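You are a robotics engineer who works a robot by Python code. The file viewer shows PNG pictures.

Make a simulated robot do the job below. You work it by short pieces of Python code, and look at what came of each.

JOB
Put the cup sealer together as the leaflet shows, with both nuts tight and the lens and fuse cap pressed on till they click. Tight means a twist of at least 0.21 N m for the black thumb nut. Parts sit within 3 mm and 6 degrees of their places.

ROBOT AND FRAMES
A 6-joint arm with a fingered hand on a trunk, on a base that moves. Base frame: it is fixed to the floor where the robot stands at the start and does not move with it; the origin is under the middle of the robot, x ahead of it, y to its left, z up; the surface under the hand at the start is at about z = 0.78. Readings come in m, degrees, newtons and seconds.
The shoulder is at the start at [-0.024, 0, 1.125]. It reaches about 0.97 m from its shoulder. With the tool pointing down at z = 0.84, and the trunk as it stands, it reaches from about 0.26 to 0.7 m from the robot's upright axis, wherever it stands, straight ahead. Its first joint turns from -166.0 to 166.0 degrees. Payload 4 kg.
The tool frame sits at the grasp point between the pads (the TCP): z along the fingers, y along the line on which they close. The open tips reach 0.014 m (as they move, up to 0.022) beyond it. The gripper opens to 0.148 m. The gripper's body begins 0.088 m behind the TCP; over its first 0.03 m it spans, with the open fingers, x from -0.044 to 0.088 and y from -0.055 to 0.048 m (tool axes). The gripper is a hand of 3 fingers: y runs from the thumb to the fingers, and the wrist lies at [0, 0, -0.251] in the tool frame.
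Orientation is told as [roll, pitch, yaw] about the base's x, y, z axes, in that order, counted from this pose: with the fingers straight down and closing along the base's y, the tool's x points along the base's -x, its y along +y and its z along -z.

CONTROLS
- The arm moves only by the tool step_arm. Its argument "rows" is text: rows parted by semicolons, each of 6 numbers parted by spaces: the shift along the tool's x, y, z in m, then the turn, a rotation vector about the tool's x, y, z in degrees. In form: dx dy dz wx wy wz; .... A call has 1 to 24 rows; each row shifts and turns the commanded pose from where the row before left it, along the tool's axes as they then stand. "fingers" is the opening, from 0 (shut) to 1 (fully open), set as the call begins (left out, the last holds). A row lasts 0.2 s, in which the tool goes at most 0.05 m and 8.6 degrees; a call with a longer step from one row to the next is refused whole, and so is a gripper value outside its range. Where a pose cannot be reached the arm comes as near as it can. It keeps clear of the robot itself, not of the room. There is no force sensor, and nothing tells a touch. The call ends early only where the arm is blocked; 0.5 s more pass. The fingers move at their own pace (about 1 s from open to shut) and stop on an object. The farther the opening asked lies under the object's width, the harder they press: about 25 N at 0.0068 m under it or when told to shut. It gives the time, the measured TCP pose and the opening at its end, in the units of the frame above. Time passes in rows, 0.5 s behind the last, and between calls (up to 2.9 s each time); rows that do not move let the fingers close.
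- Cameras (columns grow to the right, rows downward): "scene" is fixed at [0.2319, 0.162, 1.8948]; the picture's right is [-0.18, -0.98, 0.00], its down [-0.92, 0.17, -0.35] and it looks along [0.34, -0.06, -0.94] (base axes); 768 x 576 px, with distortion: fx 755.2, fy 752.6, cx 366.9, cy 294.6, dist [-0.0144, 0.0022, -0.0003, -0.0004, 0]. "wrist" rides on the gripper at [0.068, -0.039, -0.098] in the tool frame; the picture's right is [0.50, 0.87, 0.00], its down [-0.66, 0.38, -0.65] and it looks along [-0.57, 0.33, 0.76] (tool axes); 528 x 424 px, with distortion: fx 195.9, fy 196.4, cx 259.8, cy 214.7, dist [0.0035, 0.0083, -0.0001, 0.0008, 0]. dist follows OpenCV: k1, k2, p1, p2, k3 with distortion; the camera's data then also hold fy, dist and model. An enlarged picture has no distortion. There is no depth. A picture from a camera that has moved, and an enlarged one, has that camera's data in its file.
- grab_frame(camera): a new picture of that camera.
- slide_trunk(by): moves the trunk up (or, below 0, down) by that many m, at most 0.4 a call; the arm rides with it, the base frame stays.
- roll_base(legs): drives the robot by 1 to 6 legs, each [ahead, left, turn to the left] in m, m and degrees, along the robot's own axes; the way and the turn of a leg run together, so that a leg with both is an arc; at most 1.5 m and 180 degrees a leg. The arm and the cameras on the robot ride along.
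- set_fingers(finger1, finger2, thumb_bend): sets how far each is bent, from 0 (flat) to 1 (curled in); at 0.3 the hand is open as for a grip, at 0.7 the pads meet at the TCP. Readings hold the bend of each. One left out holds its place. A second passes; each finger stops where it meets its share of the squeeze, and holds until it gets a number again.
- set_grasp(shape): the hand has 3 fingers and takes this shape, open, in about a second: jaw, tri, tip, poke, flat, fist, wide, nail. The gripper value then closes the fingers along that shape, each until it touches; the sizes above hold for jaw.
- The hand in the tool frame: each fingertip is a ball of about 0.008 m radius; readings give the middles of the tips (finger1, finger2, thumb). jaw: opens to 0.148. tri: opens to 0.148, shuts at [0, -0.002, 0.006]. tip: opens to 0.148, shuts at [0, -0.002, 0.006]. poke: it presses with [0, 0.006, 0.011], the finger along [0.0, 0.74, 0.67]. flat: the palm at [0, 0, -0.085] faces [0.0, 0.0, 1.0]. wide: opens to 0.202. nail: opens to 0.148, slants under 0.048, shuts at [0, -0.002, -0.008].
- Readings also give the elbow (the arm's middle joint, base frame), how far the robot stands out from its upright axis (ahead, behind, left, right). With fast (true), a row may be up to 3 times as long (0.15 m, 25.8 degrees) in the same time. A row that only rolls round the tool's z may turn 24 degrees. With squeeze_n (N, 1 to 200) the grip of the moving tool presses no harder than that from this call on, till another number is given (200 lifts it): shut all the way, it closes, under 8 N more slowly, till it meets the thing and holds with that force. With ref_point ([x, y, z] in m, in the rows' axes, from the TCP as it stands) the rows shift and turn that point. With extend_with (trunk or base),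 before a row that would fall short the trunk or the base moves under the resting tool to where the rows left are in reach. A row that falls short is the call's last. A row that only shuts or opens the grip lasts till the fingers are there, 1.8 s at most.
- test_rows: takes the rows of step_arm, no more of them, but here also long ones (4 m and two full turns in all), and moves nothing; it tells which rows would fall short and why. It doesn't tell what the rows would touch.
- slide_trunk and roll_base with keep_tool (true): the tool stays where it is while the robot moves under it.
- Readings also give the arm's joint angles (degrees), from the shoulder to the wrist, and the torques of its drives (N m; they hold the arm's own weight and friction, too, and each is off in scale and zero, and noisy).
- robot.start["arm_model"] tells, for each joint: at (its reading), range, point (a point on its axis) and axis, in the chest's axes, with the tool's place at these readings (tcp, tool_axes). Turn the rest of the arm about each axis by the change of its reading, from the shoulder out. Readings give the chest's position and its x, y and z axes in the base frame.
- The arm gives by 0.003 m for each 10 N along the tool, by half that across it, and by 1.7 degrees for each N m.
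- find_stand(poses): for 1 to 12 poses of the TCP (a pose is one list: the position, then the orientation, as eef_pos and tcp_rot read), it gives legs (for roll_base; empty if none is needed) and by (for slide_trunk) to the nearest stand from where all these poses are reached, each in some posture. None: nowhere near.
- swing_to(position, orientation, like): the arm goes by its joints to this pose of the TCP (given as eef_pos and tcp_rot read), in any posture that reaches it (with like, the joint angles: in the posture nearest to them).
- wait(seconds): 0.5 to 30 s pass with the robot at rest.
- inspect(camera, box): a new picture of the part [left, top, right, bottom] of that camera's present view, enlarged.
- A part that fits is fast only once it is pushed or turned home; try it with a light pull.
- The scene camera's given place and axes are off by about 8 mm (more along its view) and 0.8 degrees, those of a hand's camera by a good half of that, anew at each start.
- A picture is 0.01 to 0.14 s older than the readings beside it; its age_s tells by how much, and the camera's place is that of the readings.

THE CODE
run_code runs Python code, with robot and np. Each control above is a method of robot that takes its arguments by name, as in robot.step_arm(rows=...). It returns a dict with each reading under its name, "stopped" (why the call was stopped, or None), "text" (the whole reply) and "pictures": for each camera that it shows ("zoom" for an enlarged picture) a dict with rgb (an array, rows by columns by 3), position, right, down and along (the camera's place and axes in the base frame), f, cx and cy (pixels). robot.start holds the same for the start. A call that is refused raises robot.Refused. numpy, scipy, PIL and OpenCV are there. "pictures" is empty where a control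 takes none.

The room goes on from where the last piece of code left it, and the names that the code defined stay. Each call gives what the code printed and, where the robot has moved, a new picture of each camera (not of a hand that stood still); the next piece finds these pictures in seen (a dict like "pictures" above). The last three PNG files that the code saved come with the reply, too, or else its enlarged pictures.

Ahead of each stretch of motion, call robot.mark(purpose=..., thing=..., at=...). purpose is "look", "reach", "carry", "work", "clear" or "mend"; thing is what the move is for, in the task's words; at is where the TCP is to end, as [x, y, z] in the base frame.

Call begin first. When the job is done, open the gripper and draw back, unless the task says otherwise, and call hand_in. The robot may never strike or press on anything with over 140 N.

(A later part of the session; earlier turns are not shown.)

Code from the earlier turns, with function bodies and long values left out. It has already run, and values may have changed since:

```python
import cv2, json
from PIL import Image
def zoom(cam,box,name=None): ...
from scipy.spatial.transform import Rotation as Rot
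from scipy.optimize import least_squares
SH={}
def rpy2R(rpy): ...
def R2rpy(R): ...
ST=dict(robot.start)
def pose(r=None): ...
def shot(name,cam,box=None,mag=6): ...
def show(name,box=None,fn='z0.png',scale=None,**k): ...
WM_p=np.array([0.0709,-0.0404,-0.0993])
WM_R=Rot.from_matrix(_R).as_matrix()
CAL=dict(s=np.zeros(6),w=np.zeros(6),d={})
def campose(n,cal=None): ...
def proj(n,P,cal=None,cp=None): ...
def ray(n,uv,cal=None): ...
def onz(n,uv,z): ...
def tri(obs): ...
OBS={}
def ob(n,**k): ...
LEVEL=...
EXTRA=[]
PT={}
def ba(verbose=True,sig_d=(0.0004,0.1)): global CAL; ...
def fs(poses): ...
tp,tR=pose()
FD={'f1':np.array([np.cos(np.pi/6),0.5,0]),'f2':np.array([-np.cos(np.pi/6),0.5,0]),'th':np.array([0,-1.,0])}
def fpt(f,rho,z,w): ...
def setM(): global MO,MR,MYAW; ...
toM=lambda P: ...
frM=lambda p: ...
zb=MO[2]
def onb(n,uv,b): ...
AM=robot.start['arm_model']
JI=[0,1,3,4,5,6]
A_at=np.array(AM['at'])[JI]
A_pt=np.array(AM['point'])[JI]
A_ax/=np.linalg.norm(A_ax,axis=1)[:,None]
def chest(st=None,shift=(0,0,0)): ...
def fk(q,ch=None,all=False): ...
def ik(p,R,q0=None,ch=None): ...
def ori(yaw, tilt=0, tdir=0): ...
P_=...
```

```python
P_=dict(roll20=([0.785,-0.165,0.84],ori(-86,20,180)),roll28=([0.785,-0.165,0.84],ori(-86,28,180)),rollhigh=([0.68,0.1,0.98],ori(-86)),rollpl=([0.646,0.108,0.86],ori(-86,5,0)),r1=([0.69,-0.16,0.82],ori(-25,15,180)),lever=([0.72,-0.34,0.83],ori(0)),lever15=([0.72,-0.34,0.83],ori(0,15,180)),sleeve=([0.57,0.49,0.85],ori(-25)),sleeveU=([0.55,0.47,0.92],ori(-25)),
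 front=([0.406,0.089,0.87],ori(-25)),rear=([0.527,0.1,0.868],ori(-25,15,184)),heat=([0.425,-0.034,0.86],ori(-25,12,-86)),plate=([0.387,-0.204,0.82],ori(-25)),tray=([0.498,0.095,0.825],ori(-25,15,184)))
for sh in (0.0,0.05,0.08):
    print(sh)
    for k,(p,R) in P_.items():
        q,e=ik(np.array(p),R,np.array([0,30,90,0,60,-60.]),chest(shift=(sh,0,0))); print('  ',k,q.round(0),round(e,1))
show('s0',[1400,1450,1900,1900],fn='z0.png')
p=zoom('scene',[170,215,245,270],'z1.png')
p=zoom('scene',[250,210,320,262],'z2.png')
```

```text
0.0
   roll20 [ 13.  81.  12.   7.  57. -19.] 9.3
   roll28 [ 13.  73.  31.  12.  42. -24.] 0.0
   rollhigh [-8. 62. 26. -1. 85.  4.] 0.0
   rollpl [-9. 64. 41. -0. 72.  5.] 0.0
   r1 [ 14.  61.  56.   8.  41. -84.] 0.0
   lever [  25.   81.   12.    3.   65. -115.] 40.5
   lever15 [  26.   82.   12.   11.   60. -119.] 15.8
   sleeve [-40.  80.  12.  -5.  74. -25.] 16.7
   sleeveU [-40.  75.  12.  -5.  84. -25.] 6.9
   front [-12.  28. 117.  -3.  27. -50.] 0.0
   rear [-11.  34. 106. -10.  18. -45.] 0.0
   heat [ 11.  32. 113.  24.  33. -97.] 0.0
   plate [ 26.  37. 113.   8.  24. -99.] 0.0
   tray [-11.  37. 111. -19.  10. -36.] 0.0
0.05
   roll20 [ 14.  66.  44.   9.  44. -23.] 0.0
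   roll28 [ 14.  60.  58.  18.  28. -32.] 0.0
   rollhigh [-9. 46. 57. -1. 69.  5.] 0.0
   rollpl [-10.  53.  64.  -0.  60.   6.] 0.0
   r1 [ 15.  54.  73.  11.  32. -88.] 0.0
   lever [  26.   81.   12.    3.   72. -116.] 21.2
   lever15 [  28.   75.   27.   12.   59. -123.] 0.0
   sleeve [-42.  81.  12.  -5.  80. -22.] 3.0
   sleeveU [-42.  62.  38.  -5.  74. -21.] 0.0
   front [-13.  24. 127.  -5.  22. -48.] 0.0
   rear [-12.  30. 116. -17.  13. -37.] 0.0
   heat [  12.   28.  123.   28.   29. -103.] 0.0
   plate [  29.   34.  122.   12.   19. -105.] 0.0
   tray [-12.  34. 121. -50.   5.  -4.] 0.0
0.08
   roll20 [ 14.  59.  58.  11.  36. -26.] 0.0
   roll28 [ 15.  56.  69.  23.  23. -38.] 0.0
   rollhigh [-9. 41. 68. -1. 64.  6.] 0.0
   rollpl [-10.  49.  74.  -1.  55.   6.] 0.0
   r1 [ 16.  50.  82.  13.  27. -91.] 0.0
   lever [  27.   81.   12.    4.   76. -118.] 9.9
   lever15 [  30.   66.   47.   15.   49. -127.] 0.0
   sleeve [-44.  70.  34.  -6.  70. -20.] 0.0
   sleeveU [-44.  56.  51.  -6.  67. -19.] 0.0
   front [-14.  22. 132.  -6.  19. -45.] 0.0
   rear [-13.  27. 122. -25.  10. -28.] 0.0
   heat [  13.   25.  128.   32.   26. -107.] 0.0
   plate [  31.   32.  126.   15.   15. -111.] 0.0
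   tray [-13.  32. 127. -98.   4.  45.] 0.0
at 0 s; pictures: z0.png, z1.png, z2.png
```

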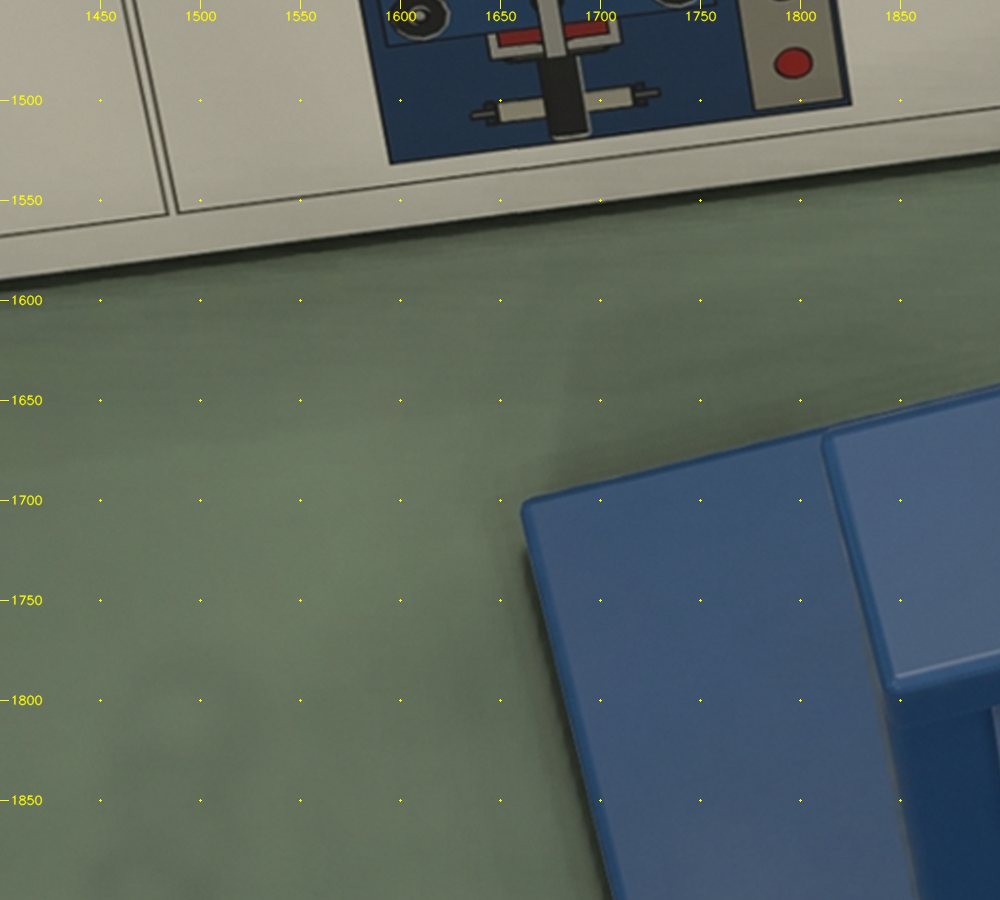

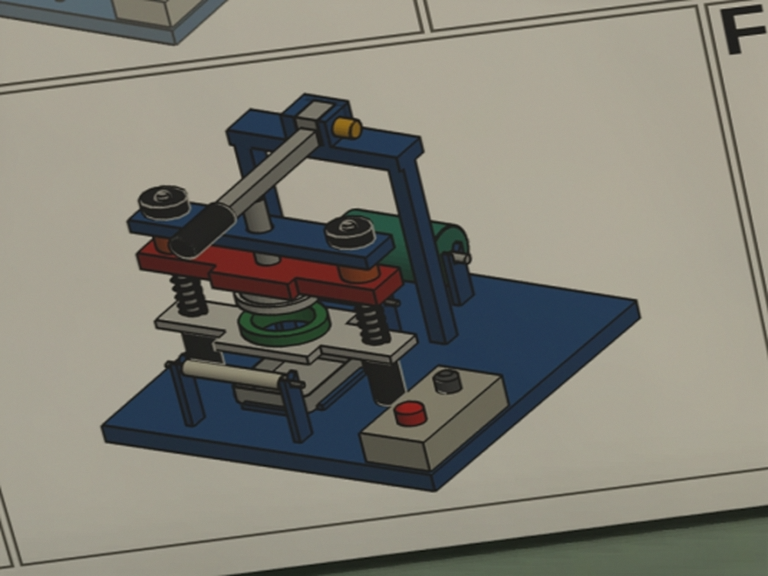

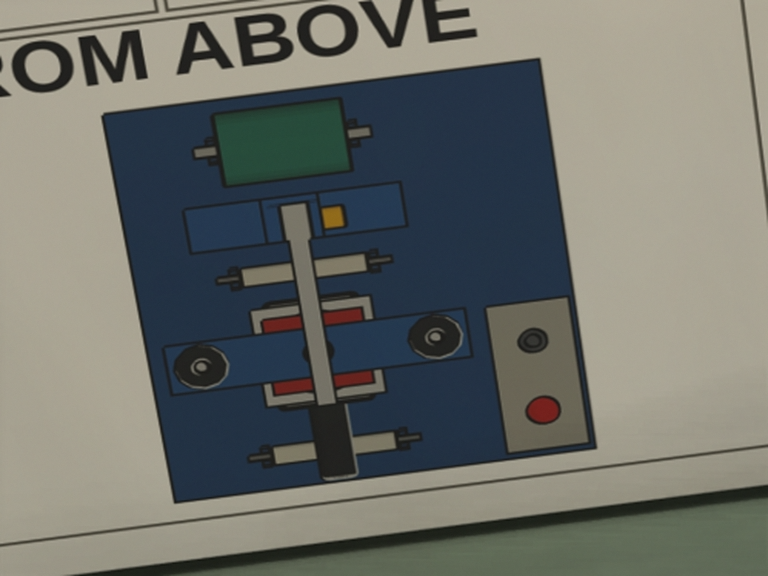

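```python
print('leaflet',toM(onz('s0',(1973,1519),0.786))*1e3,onz('s0',(1973,1519),0.786),onz('s0',(385,1722),0.786),tri({'s0':(1973,1519),'w0':(1744,1714)}))
LOG=[]; CMD=[None,None]
def upd(r):
    global ST
    ST=dict(r); LOG.append({k:v for k,v in r.items() if k not in('pictures','text')}); return r
def rep():
    p,R=pose(); s=f"t={ST['time_s']} p={p} rot={ST['tcp_rot']} gap={ST['finger_gap']} bend={ST['bend']} stop={ST['stopped']}"
    if CMD[0] is not None: s+=f"\n   err mm={((p-CMD[0])*1e3).round(1)} deg={np.degrees(Rot.from_matrix(R@CMD[1].T).as_rotvec()).round(2)}"
    s+=f"\n   q={ST['joint angles']} tq={ST['joint torques']}\n   tips={ST['fingertips']} chest={ST['chest position']}"
    print(s)
def mark(purpose,thing,at): robot.mark(purpose=purpose,thing=thing,at=[round(float(v),4) for v in at])
mark('reach','green film roll',[0.785,-0.167,0.835])
r=upd(robot.roll_base(legs=[[0.08,0,0]])); print(r['text'])
```

```text
leaflet [220.963    7.1202 -18.4602] [0.6977 0.1198 0.786 ] [0.7149 0.536  0.786 ] [0.6983 0.1177 0.7921]
time_s: 1.4
eef_pos: [0.3915, -0.2286, 1.0284]
tcp_rot: [-0.1, 0.0, 0.0]
finger_gap: 0.1478
shape: jaw
bend: [0.3, 0.3, 0.3]
fingertips: [[0.0715, 0.0412, 0.0054], [-0.071, 0.0405, 0.0066], [0.0005, -0.0818, 0.0066]]
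joint angles: [36.4, 7.0, 0.0, 118.7, 6.0, 48.3, -130.1]
joint torques: [1.31, -12.31, -0.51, -5.74, -0.17, -0.14, -0.21]
elbow: [0.1687, -0.0499, 1.4782]
trunk travel left (down, up): [-0.275, 0.042]
robot x, y, heading: [0.083, 0.0014, -0.1]
stands out: [0.393, 0.277, 0.335, 0.32]
chest position: [0.0282, 0.0003, 1.1294]
chest axes: [[0.9911, 0.0009, -0.1328], [-0.0009, 1.0, 0.0], [0.1328, 0.0001, 0.9911]]
at 1 s; pictures: scene, wrist
```

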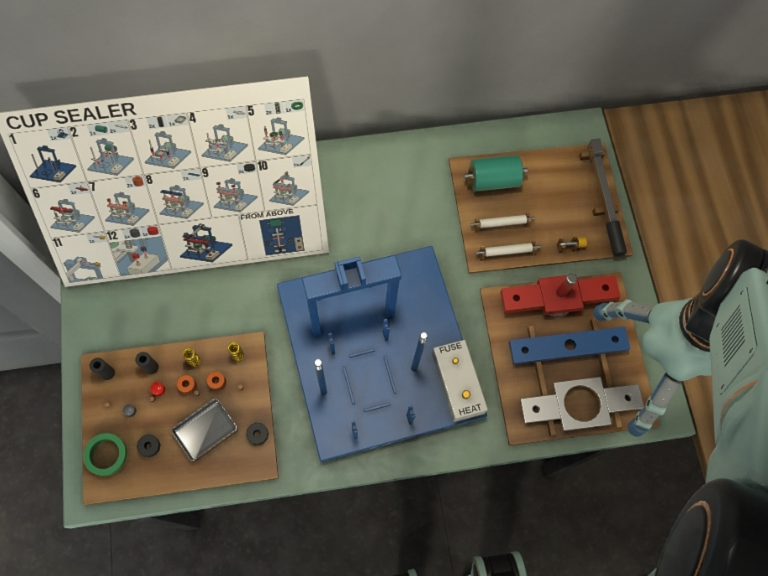

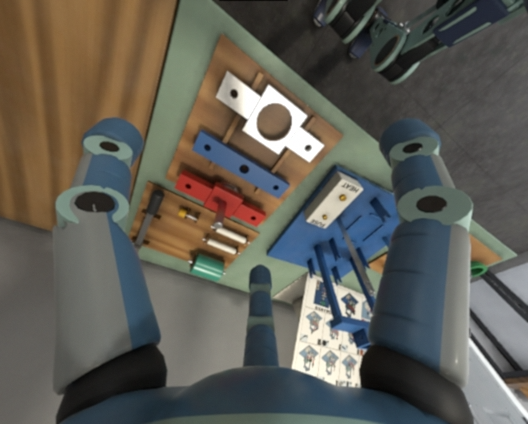

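```python
def wshot(name,box=None):
    s=shot(name,'wrist',box)
    print(name,'mount as told',s['tR'].T@(s['pos']-s['tp']),np.degrees(Rot.from_matrix(s['tR'].T@s['R']@WM_R.T).as_rotvec()).round(2))
    return s
def sheet(n,names=None,fn='z0.png',half=25,sc=4,cols=6,gamma=0.75,P=None):
    P=P or PT; names=names or list(P); tiles=[]; PRED[n]=PRED.get(n,{})
    s=SH[n]
    for a in names:
        C,R=campose(n)
        if (P[a]-C)@R[:,2]<=0: continue
        uv=proj(n,P[a]); u,v=np.round(uv).astype(int)
        if not(half<u<s['img'].shape[1]-half and half<v<s['img'].shape[0]-half) or s['img'][v,u].sum()==0: continue
        PRED[n][a]=(u,v)
        o=show(n,[u-half,v-half,u+half,v+half],None,sc,grid=False,gamma=gamma); c=half*sc
        for k in range(-half+5,half,5):
            if k: cv2.circle(o,(c+k*sc,c),1,(255,255,0),-1); cv2.circle(o,(c,c+k*sc),1,(255,255,0),-1)
        cv2.circle(o,(c,c),2,(255,0,255),-1); cv2.putText(o,a,(3,12),0,0.45,(0,255,0),1,cv2.LINE_AA); o[-1]=0;o[:,-1]=0
        tiles.append(o)
    while len(tiles)%cols: tiles.append(np.zeros_like(tiles[0]))
    Image.fromarray(np.vstack([np.hstack(tiles[i:i+cols]) for i in range(0,len(tiles),cols)])).save(fn)
PRED={}
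def obd(n,**k):
    for a,d in k.items(): OBS.setdefault(a,{})[n]=tuple(np.array(PRED[n][a],float)+d)
wshot('w1',[120,20,400,360]); shot('s1','scene',[585,280,713,450])
nm=list(PT)
sheet('w1',nm[:24],'z0.png'); sheet('w1',nm[24:],'z1.png')
show('w1',[1600,950,2400,2150],fn='z2.png',scale=1,gamma=0.7)
```

```text
w1 mount as told [ 0.069  -0.0397 -0.0971] [-0.15  0.05 -0.06]
at 1 s; pictures: z0.png, z1.png, z2.png
```

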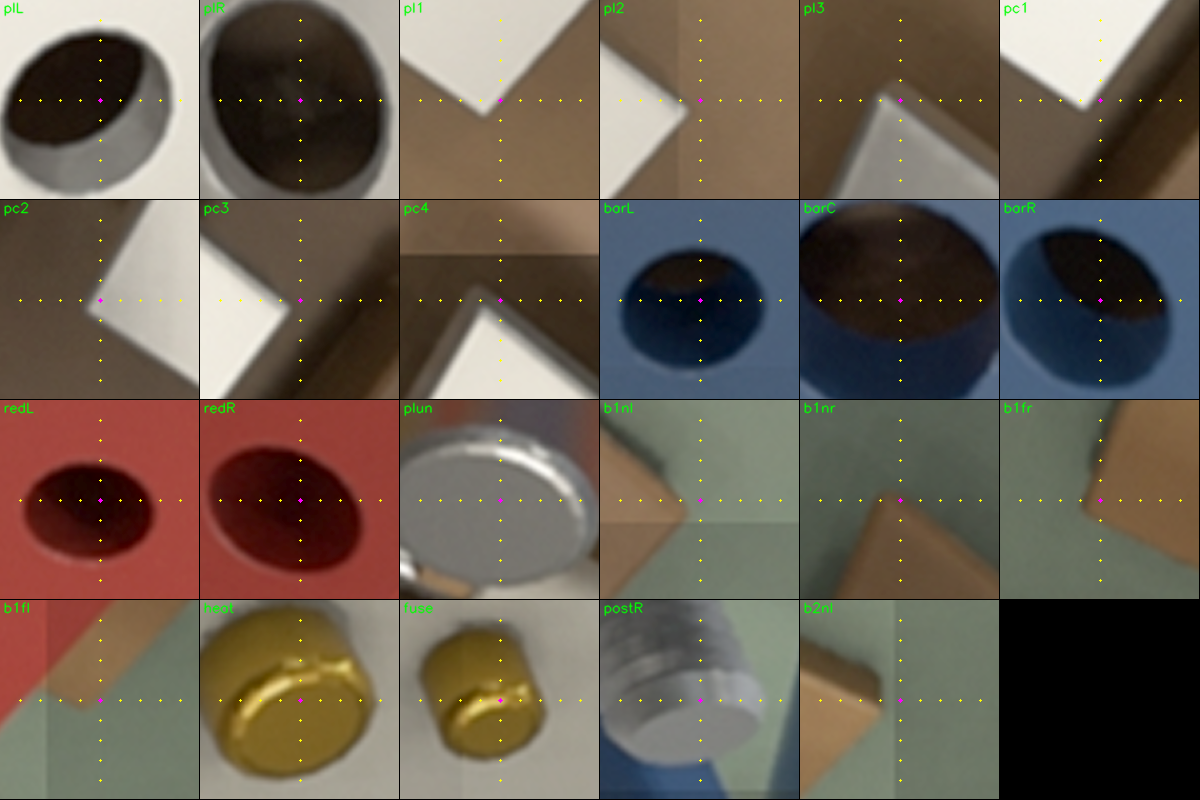

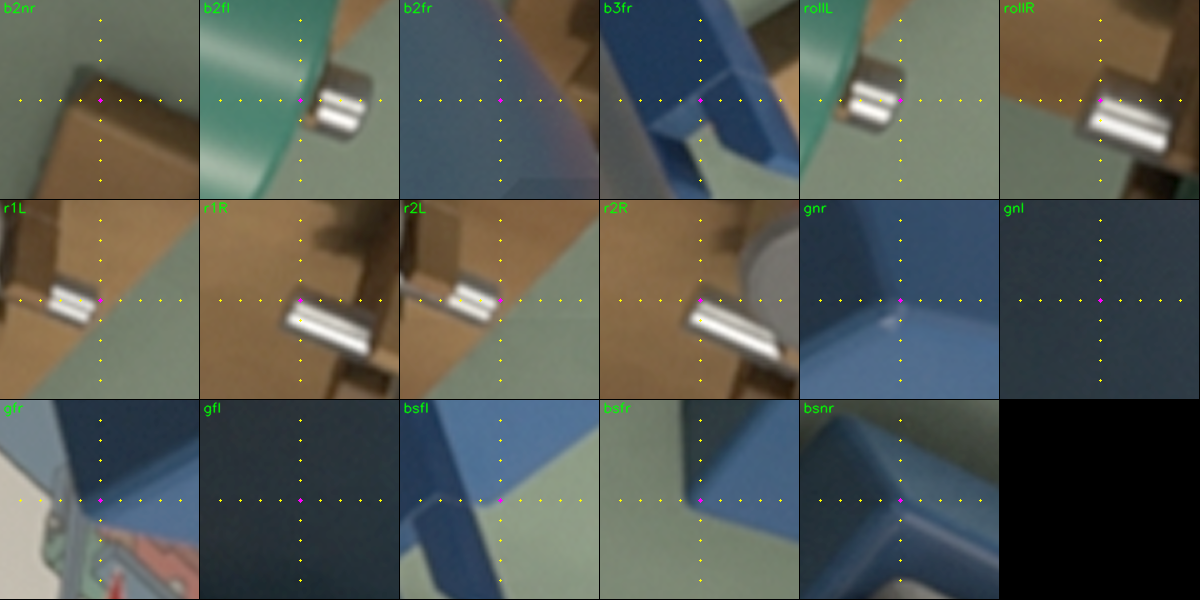

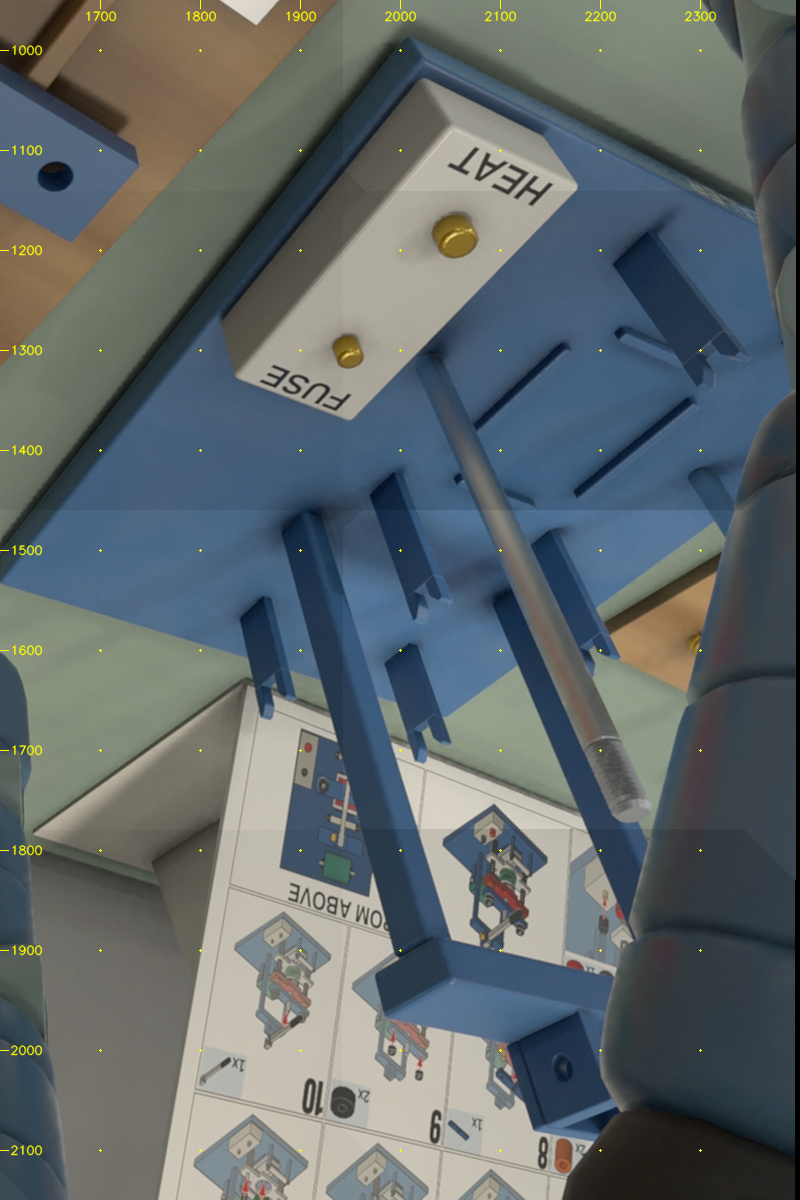

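```python
obd('w1',plL=(-3,2.8),pl1=(-4,4),pl2=(-3,3),pc1=(-3.7,2.5),pc2=(-3,2.3),pc3=(-2.8,2.8),pc4=(-3.8,2.3),barL=(-1.8,2.3),barR=(-3.2,2),redL=(-2.8,2.8),redR=(-3.8,2.5),plun=(-3.5,3.5),b1nl=(-3,3.5),b1fr=(-3.8,2.3),heat=(-0.5,6),fuse=(-1.2,7),postR=(-1.5,7.5),b2nl=(-4.8,2.8),b2nr=(-7,2.5),rollL=(-1.2,1.5),rollR=(-3.2,2.5),r1L=(-1,3.2),r1R=(-2.8,3.2),r2L=(-1,2.5),r2R=(-2,2.8),gnr=(-3,5),gfr=(-4.5,3.5),bsfl=(-3,1.8),bsfr=(-1.8,1.5),bsnr=(-0.5,3))
ba(1,sig_d=(0.0006,0.1))
sel='heat fuse postR postL plun gnr gnl gfr bsfl bsnr plL plR barL barR redL redR rollL rollR r1L r1R r2L r2R bsfr bsnl'.split()
sheet('w0',sel,'z0.png'); sheet('s0',sel,'z1.png',half=33,sc=3)
show('s1',[3450,1650,4300,2750],fn='z2.png',scale=1,gamma=0.7)
```

```text
scene [-3.3887 -4.1133  5.2267] [-0.4377  0.795  -0.3489] sd [4.4607 4.8167 6.5796] [0.1667 0.2074 0.3112]
wrist [-0.76    0.889   1.0396] [-0.0727  0.0786  0.0786] sd [2.9574 3.0296 3.165 ] [0.1278 0.1644 0.3133]
w0 [ 0.256  -0.1463  0.4955] [-0.0044  0.0147 -0.0273]
w1 [-0.2193  0.1841 -0.5921] [ 0.008  -0.0097  0.0214]
at 1 s; pictures: z0.png, z1.png, z2.png
```

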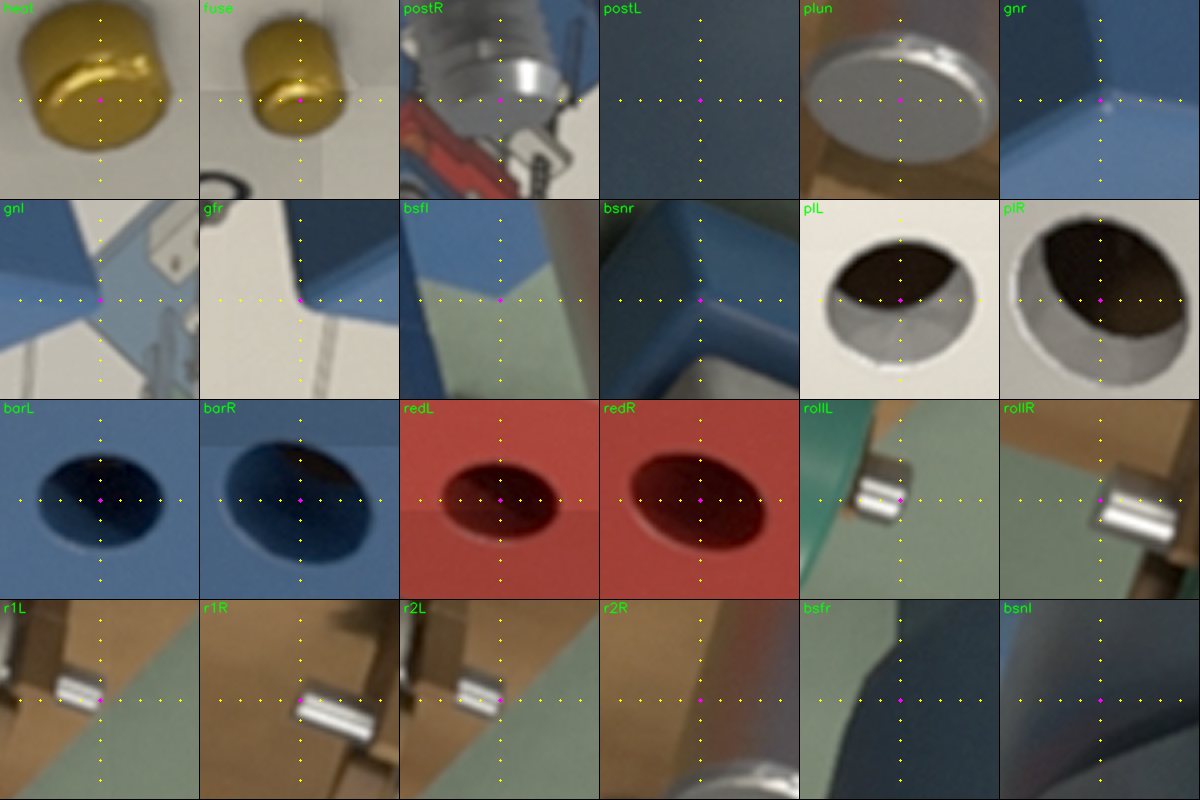

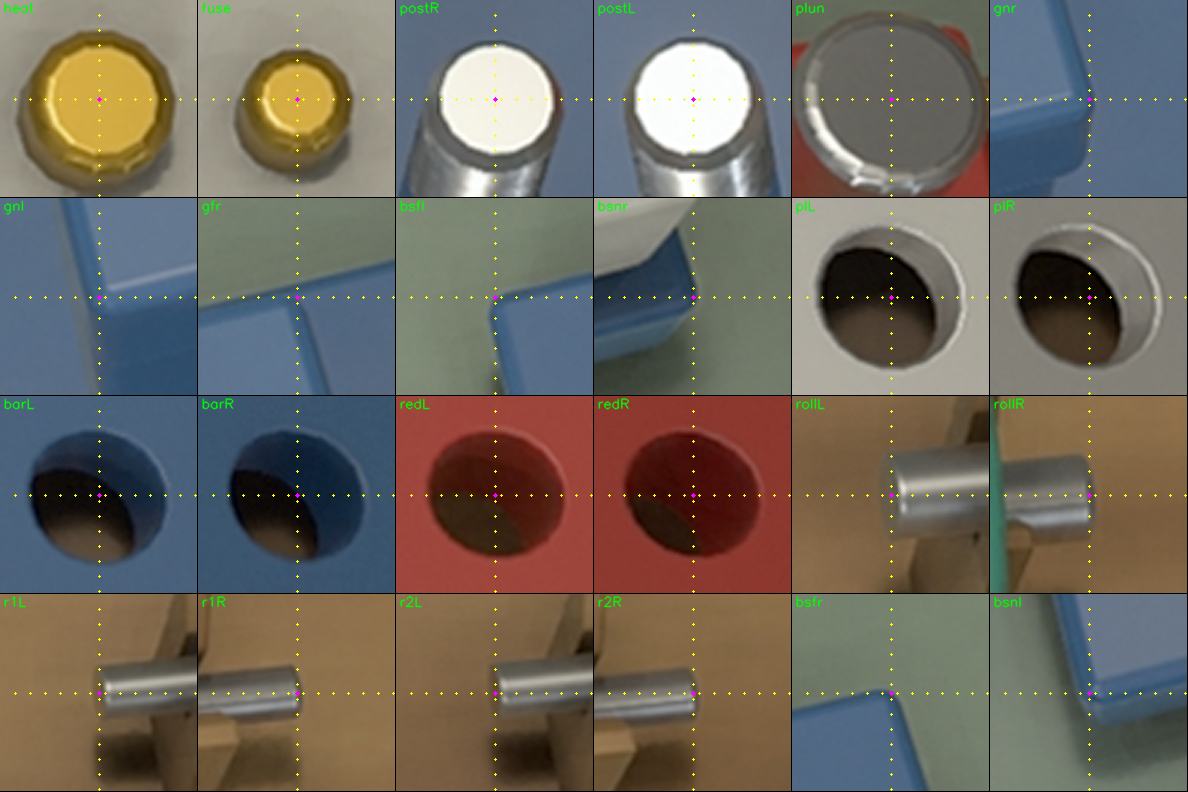

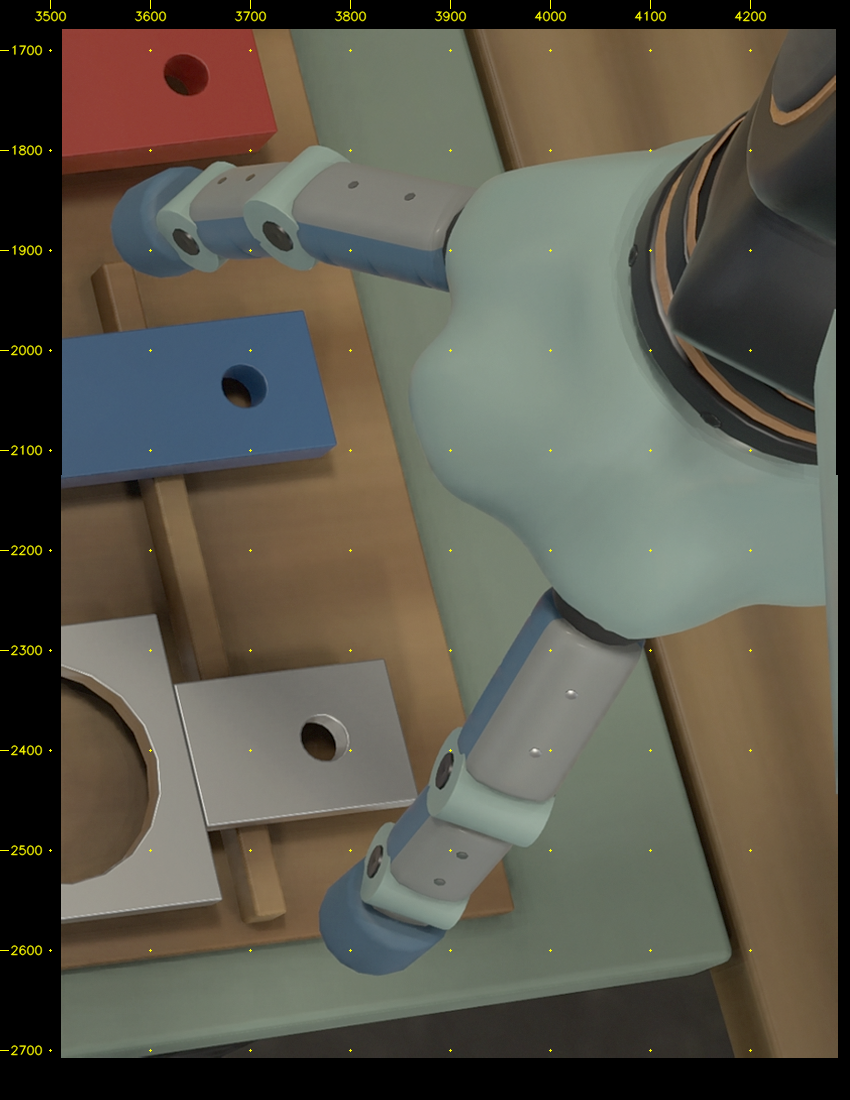

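```python
obd('w0',heat=(0.5,3.2),fuse=(0.5,3.3),postR=(0.7,3.7),plun=(0.2,2),rollL=(0.7,-0.7),rollR=(0,0.8))
obd('s0',heat=(1.3,0),fuse=(0.6,0),plun=(2,-1))
HOBS=[('d','w0','f1',-1,(2467,890)),('d','w0','th',1,(660,884)),('d','s0','f2',-1,(3758,2285)),('d','s0','f1',1,(3958,2942)),
('m','w0','f1',-1,(2578,1225)),('m','w0','th',1,(577,1213)),('m','s0','f2',-1,(3857,2295)),('m','s0','f1',1,(4036,2865)),
('d','s1','f2',-1,(3636,1892)),('d','s1','f1',1,(3825,2511)),('m','s1','f2',-1,(3728,1885)),('m','s1','f1',1,(3895,2420))]
AUX=np.array([0.0778,-0.018,0.0667,-0.048,0.0083,0.0083])
LINK={'s0':'w0','s1':'w1'}
SIGD=(0.0005,0.08)
def ba(verbose=1,sig_d=None):
    global CAL,AUX
    sig_d=sig_d or SIGD
    lev={a for g in LEVEL for a in g}
    names=[a for a,o in OBS.items() if len(o)>1 or a in lev]
    ws=sorted({n for a in names for n in OBS[a] if SH[n]['cam']=='wrist'})
    x0=[CAL['s'],CAL['w']]+[CAL['d'].get(n,np.zeros(6)) for n in ws]+[AUX]
    for a in names:
        x0.append(PT[a] if a in PT else (tri(OBS[a]) if len(OBS[a])>1 else onz(*list(OBS[a].items())[0],0.8)))
    x0=np.concatenate(x0); k0=12+6*len(ws); k=k0+len(AUX); idx={a:i for i,a in enumerate(names)}
    by={}
    for a in names:
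        for n,uv in OBS[a].items(): by.setdefault(n,([],[])); by[n][0].append(idx[a]); by[n][1].append(uv)
    def un(x): return dict(s=x[:6],w=x[6:12],d={n:x[12+6*i:18+6*i] for i,n in enumerate(ws)}),x[k:].reshape(-1,3)
    def hres(x,cal):
        h=x[k0:k]; r=[]
        for j,n,fi,sg,uv in HOBS:
            wn=LINK.get(n,n); s=SH[wn]; d=cal['d'].get(wn,np.zeros(6))
            p=fpt(fi,h[0],h[1],sg*h[4]) if j=='d' else fpt(fi,h[2],h[3],sg*h[5])
            r.append((proj(n,s['tp']+d[:3]+Rot.from_rotvec(d[3:]).as_matrix()@s['tR']@p,cal)-uv)/(2.0 if n[0]=='s' else 5.0))
        return np.concatenate(r)
    def f(x):
        cal,P=un(x); r=[x[:3]/0.006,x[3:6]/np.radians(0.6),(x[6:9]-[-0.002,0.001,0.001])/0.003,x[9:12]/np.radians(0.4)]
        for n in ws: r+= [cal['d'][n][:3]/sig_d[0],cal['d'][n][3:]/np.radians(sig_d[1])]
        for n,(ii,uv) in by.items(): r.append(((proj(n,P[ii],cal)-uv)/1.2).ravel())
        for g in LEVEL:
            z=P[[idx[a] for a in g if a in idx],2]; r.append((z-z.mean())/0.0002)
        r.append(hres(x,cal))
        D={a:P[i] for a,i in idx.items()}
        for e in EXTRA: r.append(np.atleast_1d(e(D,cal)))
        return np.concatenate(r)
    s=least_squares(f,x0,x_scale=0.001,loss='soft_l1',f_scale=1.5,max_nfev=40)
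    CAL,P=un(s.x); PT.update({a:P[i] for a,i in idx.items()}); AUX=s.x[k0:k]; setM()
    cov=np.linalg.inv(s.jac.T@s.jac); sd=np.sqrt(np.diag(cov))
    if verbose:
        print('scene',(CAL['s'][:3]*1e3).round(1),np.degrees(CAL['s'][3:]).round(2),'sd',(sd[:3]*1e3).round(1),np.degrees(sd[3:6]).round(2))
        print('wrist',((WM_p+CAL['w'][:3])*1e3).round(1),np.degrees(CAL['w'][3:]).round(2),'sd',(sd[6:9]*1e3).round(1),np.degrees(sd[9:12]).round(2))
        print('aux',AUX,'hand res',np.abs(hres(s.x,CAL)).max().round(1))
        for n in ws: print(n,(CAL['d'][n][:3]*1e3).round(1),np.degrees(CAL['d'][n][3:]).round(2))
        print('MO',MO,MYAW,'postR sd',(sd[k+3*idx['postR']:][:3]*1e3).round(1),'span',np.linalg.norm(PT['postL']-PT['postR']),'board',PT['b1nl'][2])
        for a in names:
            e={n:np.round(proj(n,PT[a])-uv,1).tolist() for n,uv in OBS[a].items()}
            if verbose==2 or max(np.abs(v).max() for v in e.values())>2.5: print(a,PT[a],e)
ba()
print(PT['rollL'],PT['rollR'])
```

```text
scene [-1.8 -3.4  4.8] [-0.47  0.83 -0.12] sd [2.6 3.2 5.1] [0.12 0.14 0.12]
wrist [ 67.1 -40.1 -97.2] [-0.09  0.12 -0.2 ] sd [0.5 0.4 3. ] [0.1  0.11 0.1 ]
aux [ 0.0773 -0.0171  0.0659 -0.0479  0.0084  0.0086] hand res 1.1
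w0 [ 0.2 -0.3  0.3] [-0.   -0.   -0.02]
w1 [-0.2  0.4 -0.3] [0.02 0.01 0.01]
MO [0.4814 0.0969 0.8026] 4.744942576668194 postR sd [1.1 1.7 3.4] span 0.13872531593561774 board 0.7881127549427561
[ 0.7804 -0.1135  0.8238] [ 0.774  -0.2165  0.8238]
at 1 s; pictures: none, as the robot has not moved
```

```python
from scipy.spatial.transform import Slerp
from scipy.optimize import brentq
FP=np.array([0.041,-0.089,0.048,0.033,0.0235,31,20,11.5,82.5,117.5,134.])
def fchain(b,fp=None):
    fp=FP if fp is None else fp
    th=np.radians(fp[5:8]-fp[8:11]*(b-0.3)); P=[fp[:2]]
    for L,t in zip(fp[2:5],th): P.append(P[-1]+L*np.array([np.sin(t),np.cos(t)]))
    return np.array(P)
bend_of=lambda r: brentq(lambda b:fchain(b)[-1,0]-r,0.1,0.85)
def op_of(r): return float(np.clip(2*(r-0.008)/0.148,0,1))
def hand_spheres(rs):
    S=[];N=[]
    for f,r in zip(('f1','f2','th'),rs):
        c=fchain(bend_of(r))
        for i in range(3):
            for t in np.linspace(0,1,5)[1:]:
                q=c[i]+(c[i+1]-c[i])*t; S.append([*fpt(f,q[0],q[1],0),0.008 if (i==2 and t==1) else 0.0095]); N.append(f+str(i))
    for z in (-0.097,-0.11,-0.124):
        for a in range(0,360,15): S.append([0.038*np.cos(np.radians(a)),0.038*np.sin(np.radians(a)),z,0.012]); N.append('body')
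    for x,y in [(0,0),(0.018,0),(-0.018,0),(0,0.018),(0,-0.018),(.013,.013),(-.013,.013),(.013,-.013),(-.013,-.013)]: S.append([x,y,-0.097,0.012]); N.append('palm')
    for z in (-0.104,-0.12): S.append([0.069,-0.04,z,0.02]); N.append('cam')
    for z in (-0.16,-0.19,-0.22,-0.25): S.append([0,0,z,0.045 if z>-0.2 else 0.055]); N.append('wrist')
    return np.array(S),N
OBST={}
def mbox(n,a,b,z): OBST[n]=('M',np.array([a,b,z]).T/1e3)
def mcyl(n,a,b,r,z): OBST[n]=('C',frM([a/1e3,b/1e3,0]),r/1e3,MO[2]+z[0]/1e3,MO[2]+z[1]/1e3)
def wcyl(n,p,r,z0,z1): OBST[n]=('C',np.array(p),r,z0,z1)
def machine():
    mbox('base',(-95,185),(-152,98),(-15,0)); mbox('beam',(82,112),(-63,63),(172,185)); mbox('clevis',(82,113),(-18,22),(185,211))
    for s,n in((1,'L'),(-1,'R')):
        mbox('leg'+n,(89,105),sorted((s*49,s*62)),(0,172)); mcyl('post'+n,0,s*69.3,5,(0,172.5))
        mbox('ff'+n,(-79,-65),sorted((s*38.5,s*43.5)),(0,63)); mbox('rf'+n,(51,65),sorted((s*38.5,s*43.5)),(0,63)); mbox('gf'+n,(141,159),sorted((s*38.5,s*43.5)),(0,52))
    mbox('box',(-90,15),(-150,-100),(0,28))
    for i in range(8): mbox('leaflet%d'%i,(221+i*9,300+i*9),(5,430),(-18+i*35,17+i*35))
    OBST['table']=('W',np.array([[0.3,-0.9,0.7],[1.0,0.7,PT['b1nl'][2]]]))
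machine()
def sdf(o,P):
    if o[0] in 'MW':
        Q=toM(P) if o[0]=='M' else P; d=np.maximum(o[1][0]-Q,Q-o[1][1])
    else:
        d=np.stack([np.linalg.norm(P[:,:2]-o[1][:2],axis=1)-o[2],np.maximum(o[3]-P[:,2],P[:,2]-o[4])],1)
    return np.linalg.norm(np.maximum(d,0),axis=1)+np.minimum(d.max(1),0)
def clear(poses,rs,held=None,skip=(),top=5):
    S,N=hand_spheres(rs if np.ndim(rs) else [rs]*3)
    if held is not None: S=np.vstack([S,held]); N=N+['held']*len(held)
    best={}
    for i,(p,R) in enumerate(poses):
        P=p+S[:,:3]@R.T
        for n,o in OBST.items():
            if n in skip: continue
            d=sdf(o,P)-S[:,3]; j=d.argmin()
            if n not in best or d[j]<best[n][0]: best[n]=(d[j],N[j],i)
    print('clear:',[(n,round(v[0]*1e3,1),v[1],v[2]) for n,v in sorted(best.items(),key=lambda kv:kv[1][0])[:top]])
def plan(wps,v=0.04,w=7.5,blend=0.04,start=None,nmin=2,ease=(1,1)):
    W=[start or tuple(CMD)]+[(np.array(x[0],float),x[1]) for x in wps]
    bl=[0]+[x[2] if len(x)>2 else blend for x in wps]
    def mix(A,B,t): return A[0]+(B[0]-A[0])*t, Rot.from_rotvec(Rot.from_matrix(B[1]@A[1].T).as_rotvec()*t).as_matrix()@A[1]
    L=[max(np.linalg.norm(W[i+1][0]-W[i][0]),1e-6) for i in range(len(W)-1)]
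    D=[W[0]]
    for i in range(1,len(W)):
        if i==len(W)-1: E=W[i]
        else:
            E=mix(W[i],W[i-1],min(bl[i]/L[i-1],0.5 if i>1 else 0.8)); F=mix(W[i],W[i+1],min(bl[i]/L[i],0.5 if i<len(W)-2 else 0.8))
        A=D[-1]; D+=[mix(A,E,t) for t in np.linspace(0,1,21)[1:]]
        if i<len(W)-1: D+=[mix(mix(E,W[i],t),mix(W[i],F,t),t) for t in np.linspace(0,1,17)[1:]]
    c=[0]
    for A,B in zip(D,D[1:]): c.append(c[-1]+max(np.linalg.norm(B[0]-A[0])/v,np.degrees(Rot.from_matrix(B[1]@A[1].T).magnitude())/w,1e-9))
    c=np.array(c); T=c[-1]
    for n in range(nmin,200):
        i=np.arange(n); sp=np.minimum(1,np.minimum((i+1)/2.5 if ease[0] else 1,(n-i)/3.2 if ease[1] else 1))*np.ones(n)
        if sp.sum()>=T: break
    s=np.cumsum(sp)/sp.sum()*T; out=[]
    for x in s:
        j=min(np.searchsorted(c,x),len(c)-1); j=max(j,1); out.append(mix(D[j-1],D[j],float(np.clip((x-c[j-1])/(c[j]-c[j-1]),0,1))))
    return out
def torows(path,start=None):
    p,R=start or CMD; rows=[]
    for q,Q in path:
        d=np.round(R.T@(q-p),5); w=np.round(np.degrees(Rot.from_matrix(R.T@Q).as_rotvec()),3)
        rows.append(' '.join('%.5f'%x for x in d)+' '+' '.join('%.3f'%x for x in w)); p=p+R@d; R=R@Rot.from_rotvec(np.radians(w)).as_matrix()
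    return rows,(p,R)
def joints(path,every=3):
    q=np.array(ST['joint angles'])[JI]; o=[]
    for i,(p,R) in enumerate(path):
        q,e=ik(p,R,q); o.append((q,e))
    Q=np.array([a for a,_ in o]); print(len(path),'rows; q end',Q[-1].round(0),'min',Q.min(0).round(0),'max',Q.max(0).round(0),'maxstep',np.abs(np.diff(Q,axis=0)).max(0).round(0) if len(Q)>1 else '','err',round(max(e for _,e in o),1))
def run(path,fingers=None,squeeze=None,quiet=False,fast=False):
    for i in range(0,len(path),24):
        rows,end=torows(path[i:i+24]); k={}
        if fingers is not None and i==0: k['fingers']=float(fingers)
        if squeeze is not None: k['squeeze_n']=squeeze
        if fast: k['fast']=True
        r=upd(robot.step_arm(rows='; '.join(rows),**k)); CMD[:]=end
        if r['stopped']: print('STOPPED',r['text']); CMD[:]=pose(); raise RuntimeError('stopped')
    if not quiet: rep()
    return r
def grip(op,squeeze=None,n=1,quiet=False): return run([tuple(CMD)]*n,op,squeeze,quiet)
def circ(c,r,ax=(0,0,1),n=48):
    ax=np.array(ax,float); ax/=np.linalg.norm(ax); u=np.cross(ax,[1,0,0] if abs(ax[0])<0.9 else [0,1,0]); u/=np.linalg.norm(u); v=np.cross(ax,u); t=np.linspace(0,2*np.pi,n+1)[:,None]
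    return np.asarray(c)+r*(np.cos(t)*u+np.sin(t)*v)
def cyl_lines(n,c0,c1,r):
    c0=np.asarray(c0);c1=np.asarray(c1); ax=c1-c0; C,_=campose(n); u=ax/np.linalg.norm(ax); e=C-c0; e-=u*(e@u); D=np.linalg.norm(e); e/=D; s=np.cross(u,e); k=min(r/D,1)
    return [proj(n,circ(c0,r,ax)),proj(n,circ(c1,r,ax))]+[proj(n,np.array([c0,c1])+r*(k*e+sg*np.sqrt(1-k*k)*s)) for sg in(1,-1)]
def box_lines(n,lo,hi,T=lambda p:p):
    V=lambda i,j,k:T(np.array([(lo,hi)[i][0],(lo,hi)[j][1],(lo,hi)[k][2]],float))
    return [proj(n,np.array(x)) for x in ([V(0,0,k),V(1,0,k),V(1,1,k),V(0,1,k),V(0,0,k)] for k in(0,1))]+[proj(n,np.array([V(i,j,0),V(i,j,1)])) for i in(0,1) for j in(0,1)]
def roller_lines(n,c,u,R,Lb,ra,La): return cyl_lines(n,c-u*Lb/2,c+u*Lb/2,R)+cyl_lines(n,c-u*La/2,c+u*La/2,ra)
CMD[:]=pose()
c=(PT['rollL']+PT['rollR'])/2; u=PT['rollL']-PT['rollR']; La=np.linalg.norm(u); u/=La; print(c,u,La)
Ls=roller_lines('s0',c,u,0.026,0.076,0.004,La)
for k in('r1','r2'):
    c1=(PT[k+'L']+PT[k+'R'])/2; print(c1,PT[k+'L']-PT[k+'R']); Ls+=roller_lines('s0',c1,u,0.007,0.076,0.0025,La)
show('s0',[2750,890,3290,1580],fn='z0.png',scale=1.6,lines=Ls)
show('w1',[1100,1350,1550,1720],fn='z1.png',scale=2.4,lines=roller_lines('w1',c,u,0.026,0.076,0.004,La))
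```

```text
[ 0.7772 -0.165   0.8238] [ 0.0628  0.998  -0.0005] 0.10318255048176907
[ 0.6981 -0.1597  0.8076] [ 0.0066  0.1029 -0.0001]
[ 0.6487 -0.1565  0.8076] [ 0.0062  0.103  -0.    ]
at 1 s; pictures: z0.png, z1.png
```

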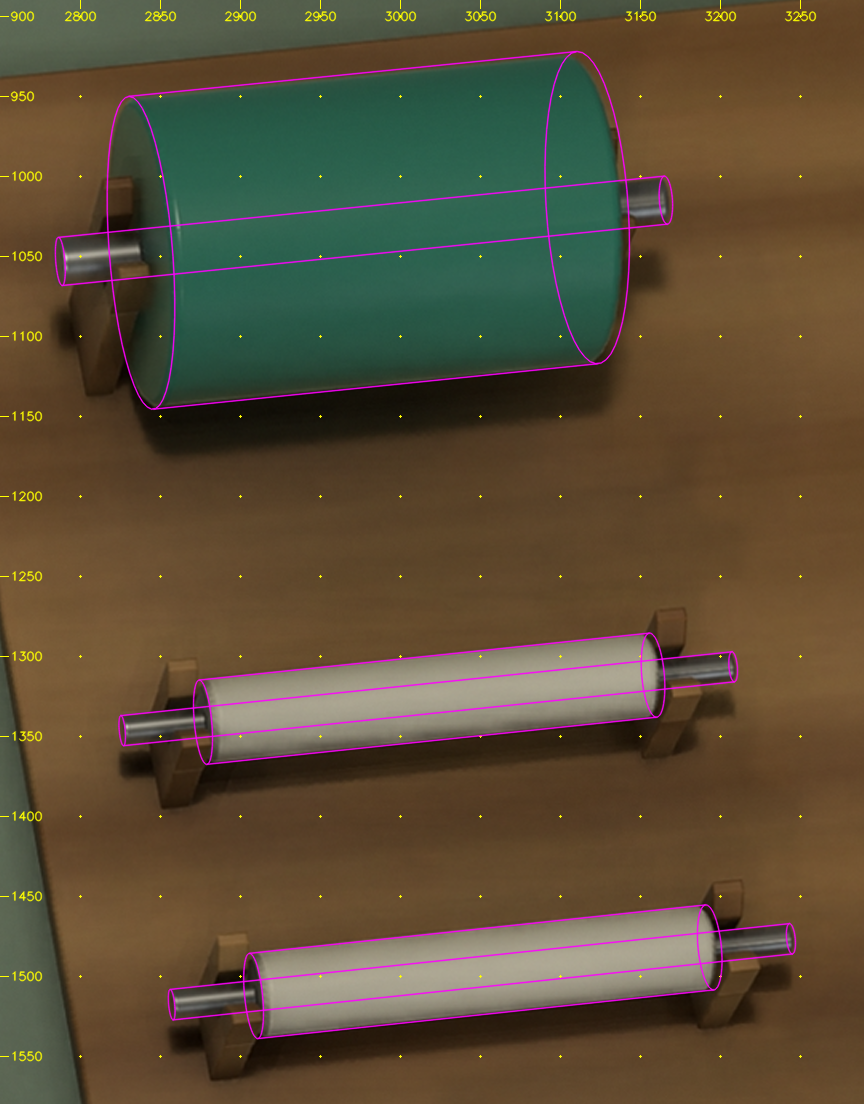

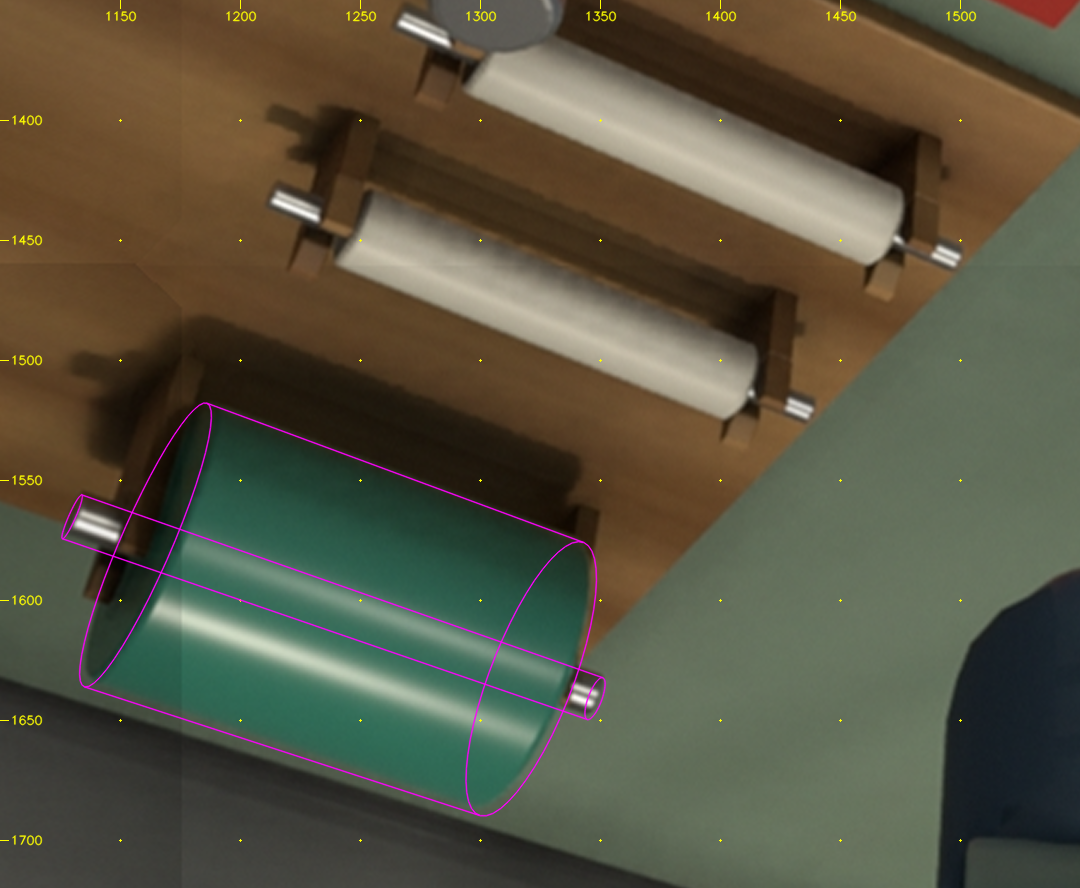

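```python
BY=-3.6
Rg=ori(-90+BY,20,180+BY); ROLL_T=np.array([0,-0.0177,0.0105])
pg=(PT['rollL']+PT['rollR'])/2-Rg@ROLL_T
pre=pg-Rg[:,2]*0.07
path=plan([(pre+[-0.06,0,0.07],ori(-80,16,180),0.08),(pre,Rg)],v=0.04,w=8)
joints(path); print(pg,pre)
rows,_=torows(path); print(robot.test_rows(rows='; '.join(rows))['text'])
joints([(pg,Rg)])
run(path,fingers=op_of(0.066))
```

```text
15 rows; q end [ 15.  49.  67.   9.  37. -17.] min [  15.    8.   67.    7.   37. -127.] max [ 36.  49. 118.  13.  48. -17.] maxstep [ 2.  5.  5.  2.  2. 10.] err 0.0
[ 0.7902 -0.1658  0.8397] [ 0.7663 -0.1643  0.9055]
every row is in reach
fingertips at the last pose, as now bent (base frame): [[0.811, -0.096, 0.914], [0.802, -0.237, 0.914], [0.691, -0.159, 0.872]]
1 rows; q end [ 14.  59.  57.   9.  36. -16.] min [ 14.  59.  57.   9.  36. -16.] max [ 14.  59.  57.   9.  36. -16.] maxstep  err 0.0
t=4.9 p=[ 0.7667 -0.1644  0.9054] rot=[19.8, 0.0, -93.4] gap=0.1127 bend=[0.39, 0.39, 0.4] stop=None
   err mm=[ 0.4 -0.1 -0.1] deg=[0.01 0.2  0.2 ]
   q=[14.5, 49.6, 0.0, 66.2, 9.0, 37.7, -16.8] tq=[1.73, -25.35, -0.33, -6.72, 0.08, -0.48, -0.25]
   tips=[[0.0571, 0.033, 0.005], [-0.0566, 0.0332, 0.0064], [-0.0005, -0.0657, 0.0062]] chest=[0.0277, 0.0003, 1.1293]
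at 5 s; pictures: scene, wrist
```

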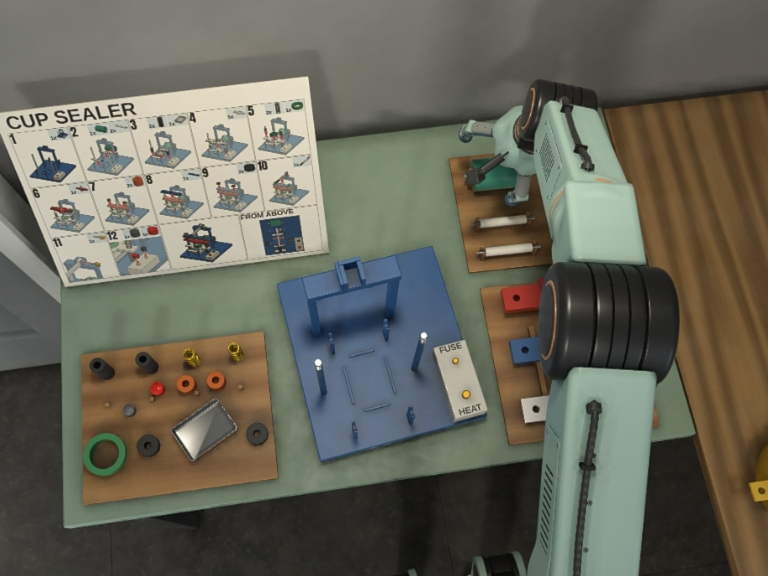

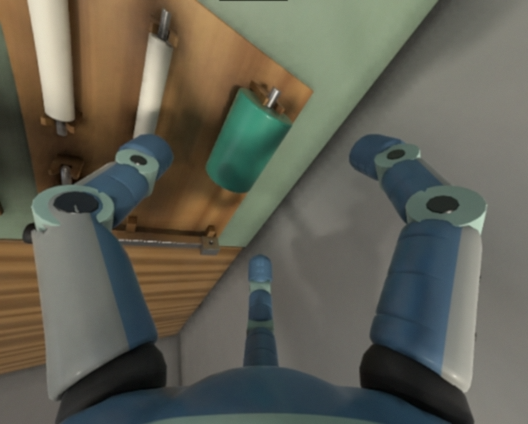

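```python
wshot('w2',[0,0,528,300]); shot('s2','scene',[440,100,568,230])
show('w2',[0,0,3168,1800],fn='z0.png',scale=0.4)
sheet('w2',None,'z1.png',half=40,sc=3,cols=5)
show('s2',[2640,600,3400,1380],fn='z2.png',scale=1.2,gamma=0.7)
```

```text
w2 mount as told [ 0.0689 -0.0408 -0.0979] [0.03 0.05 0.12]
at 5 s; pictures: z0.png, z1.png, z2.png
```

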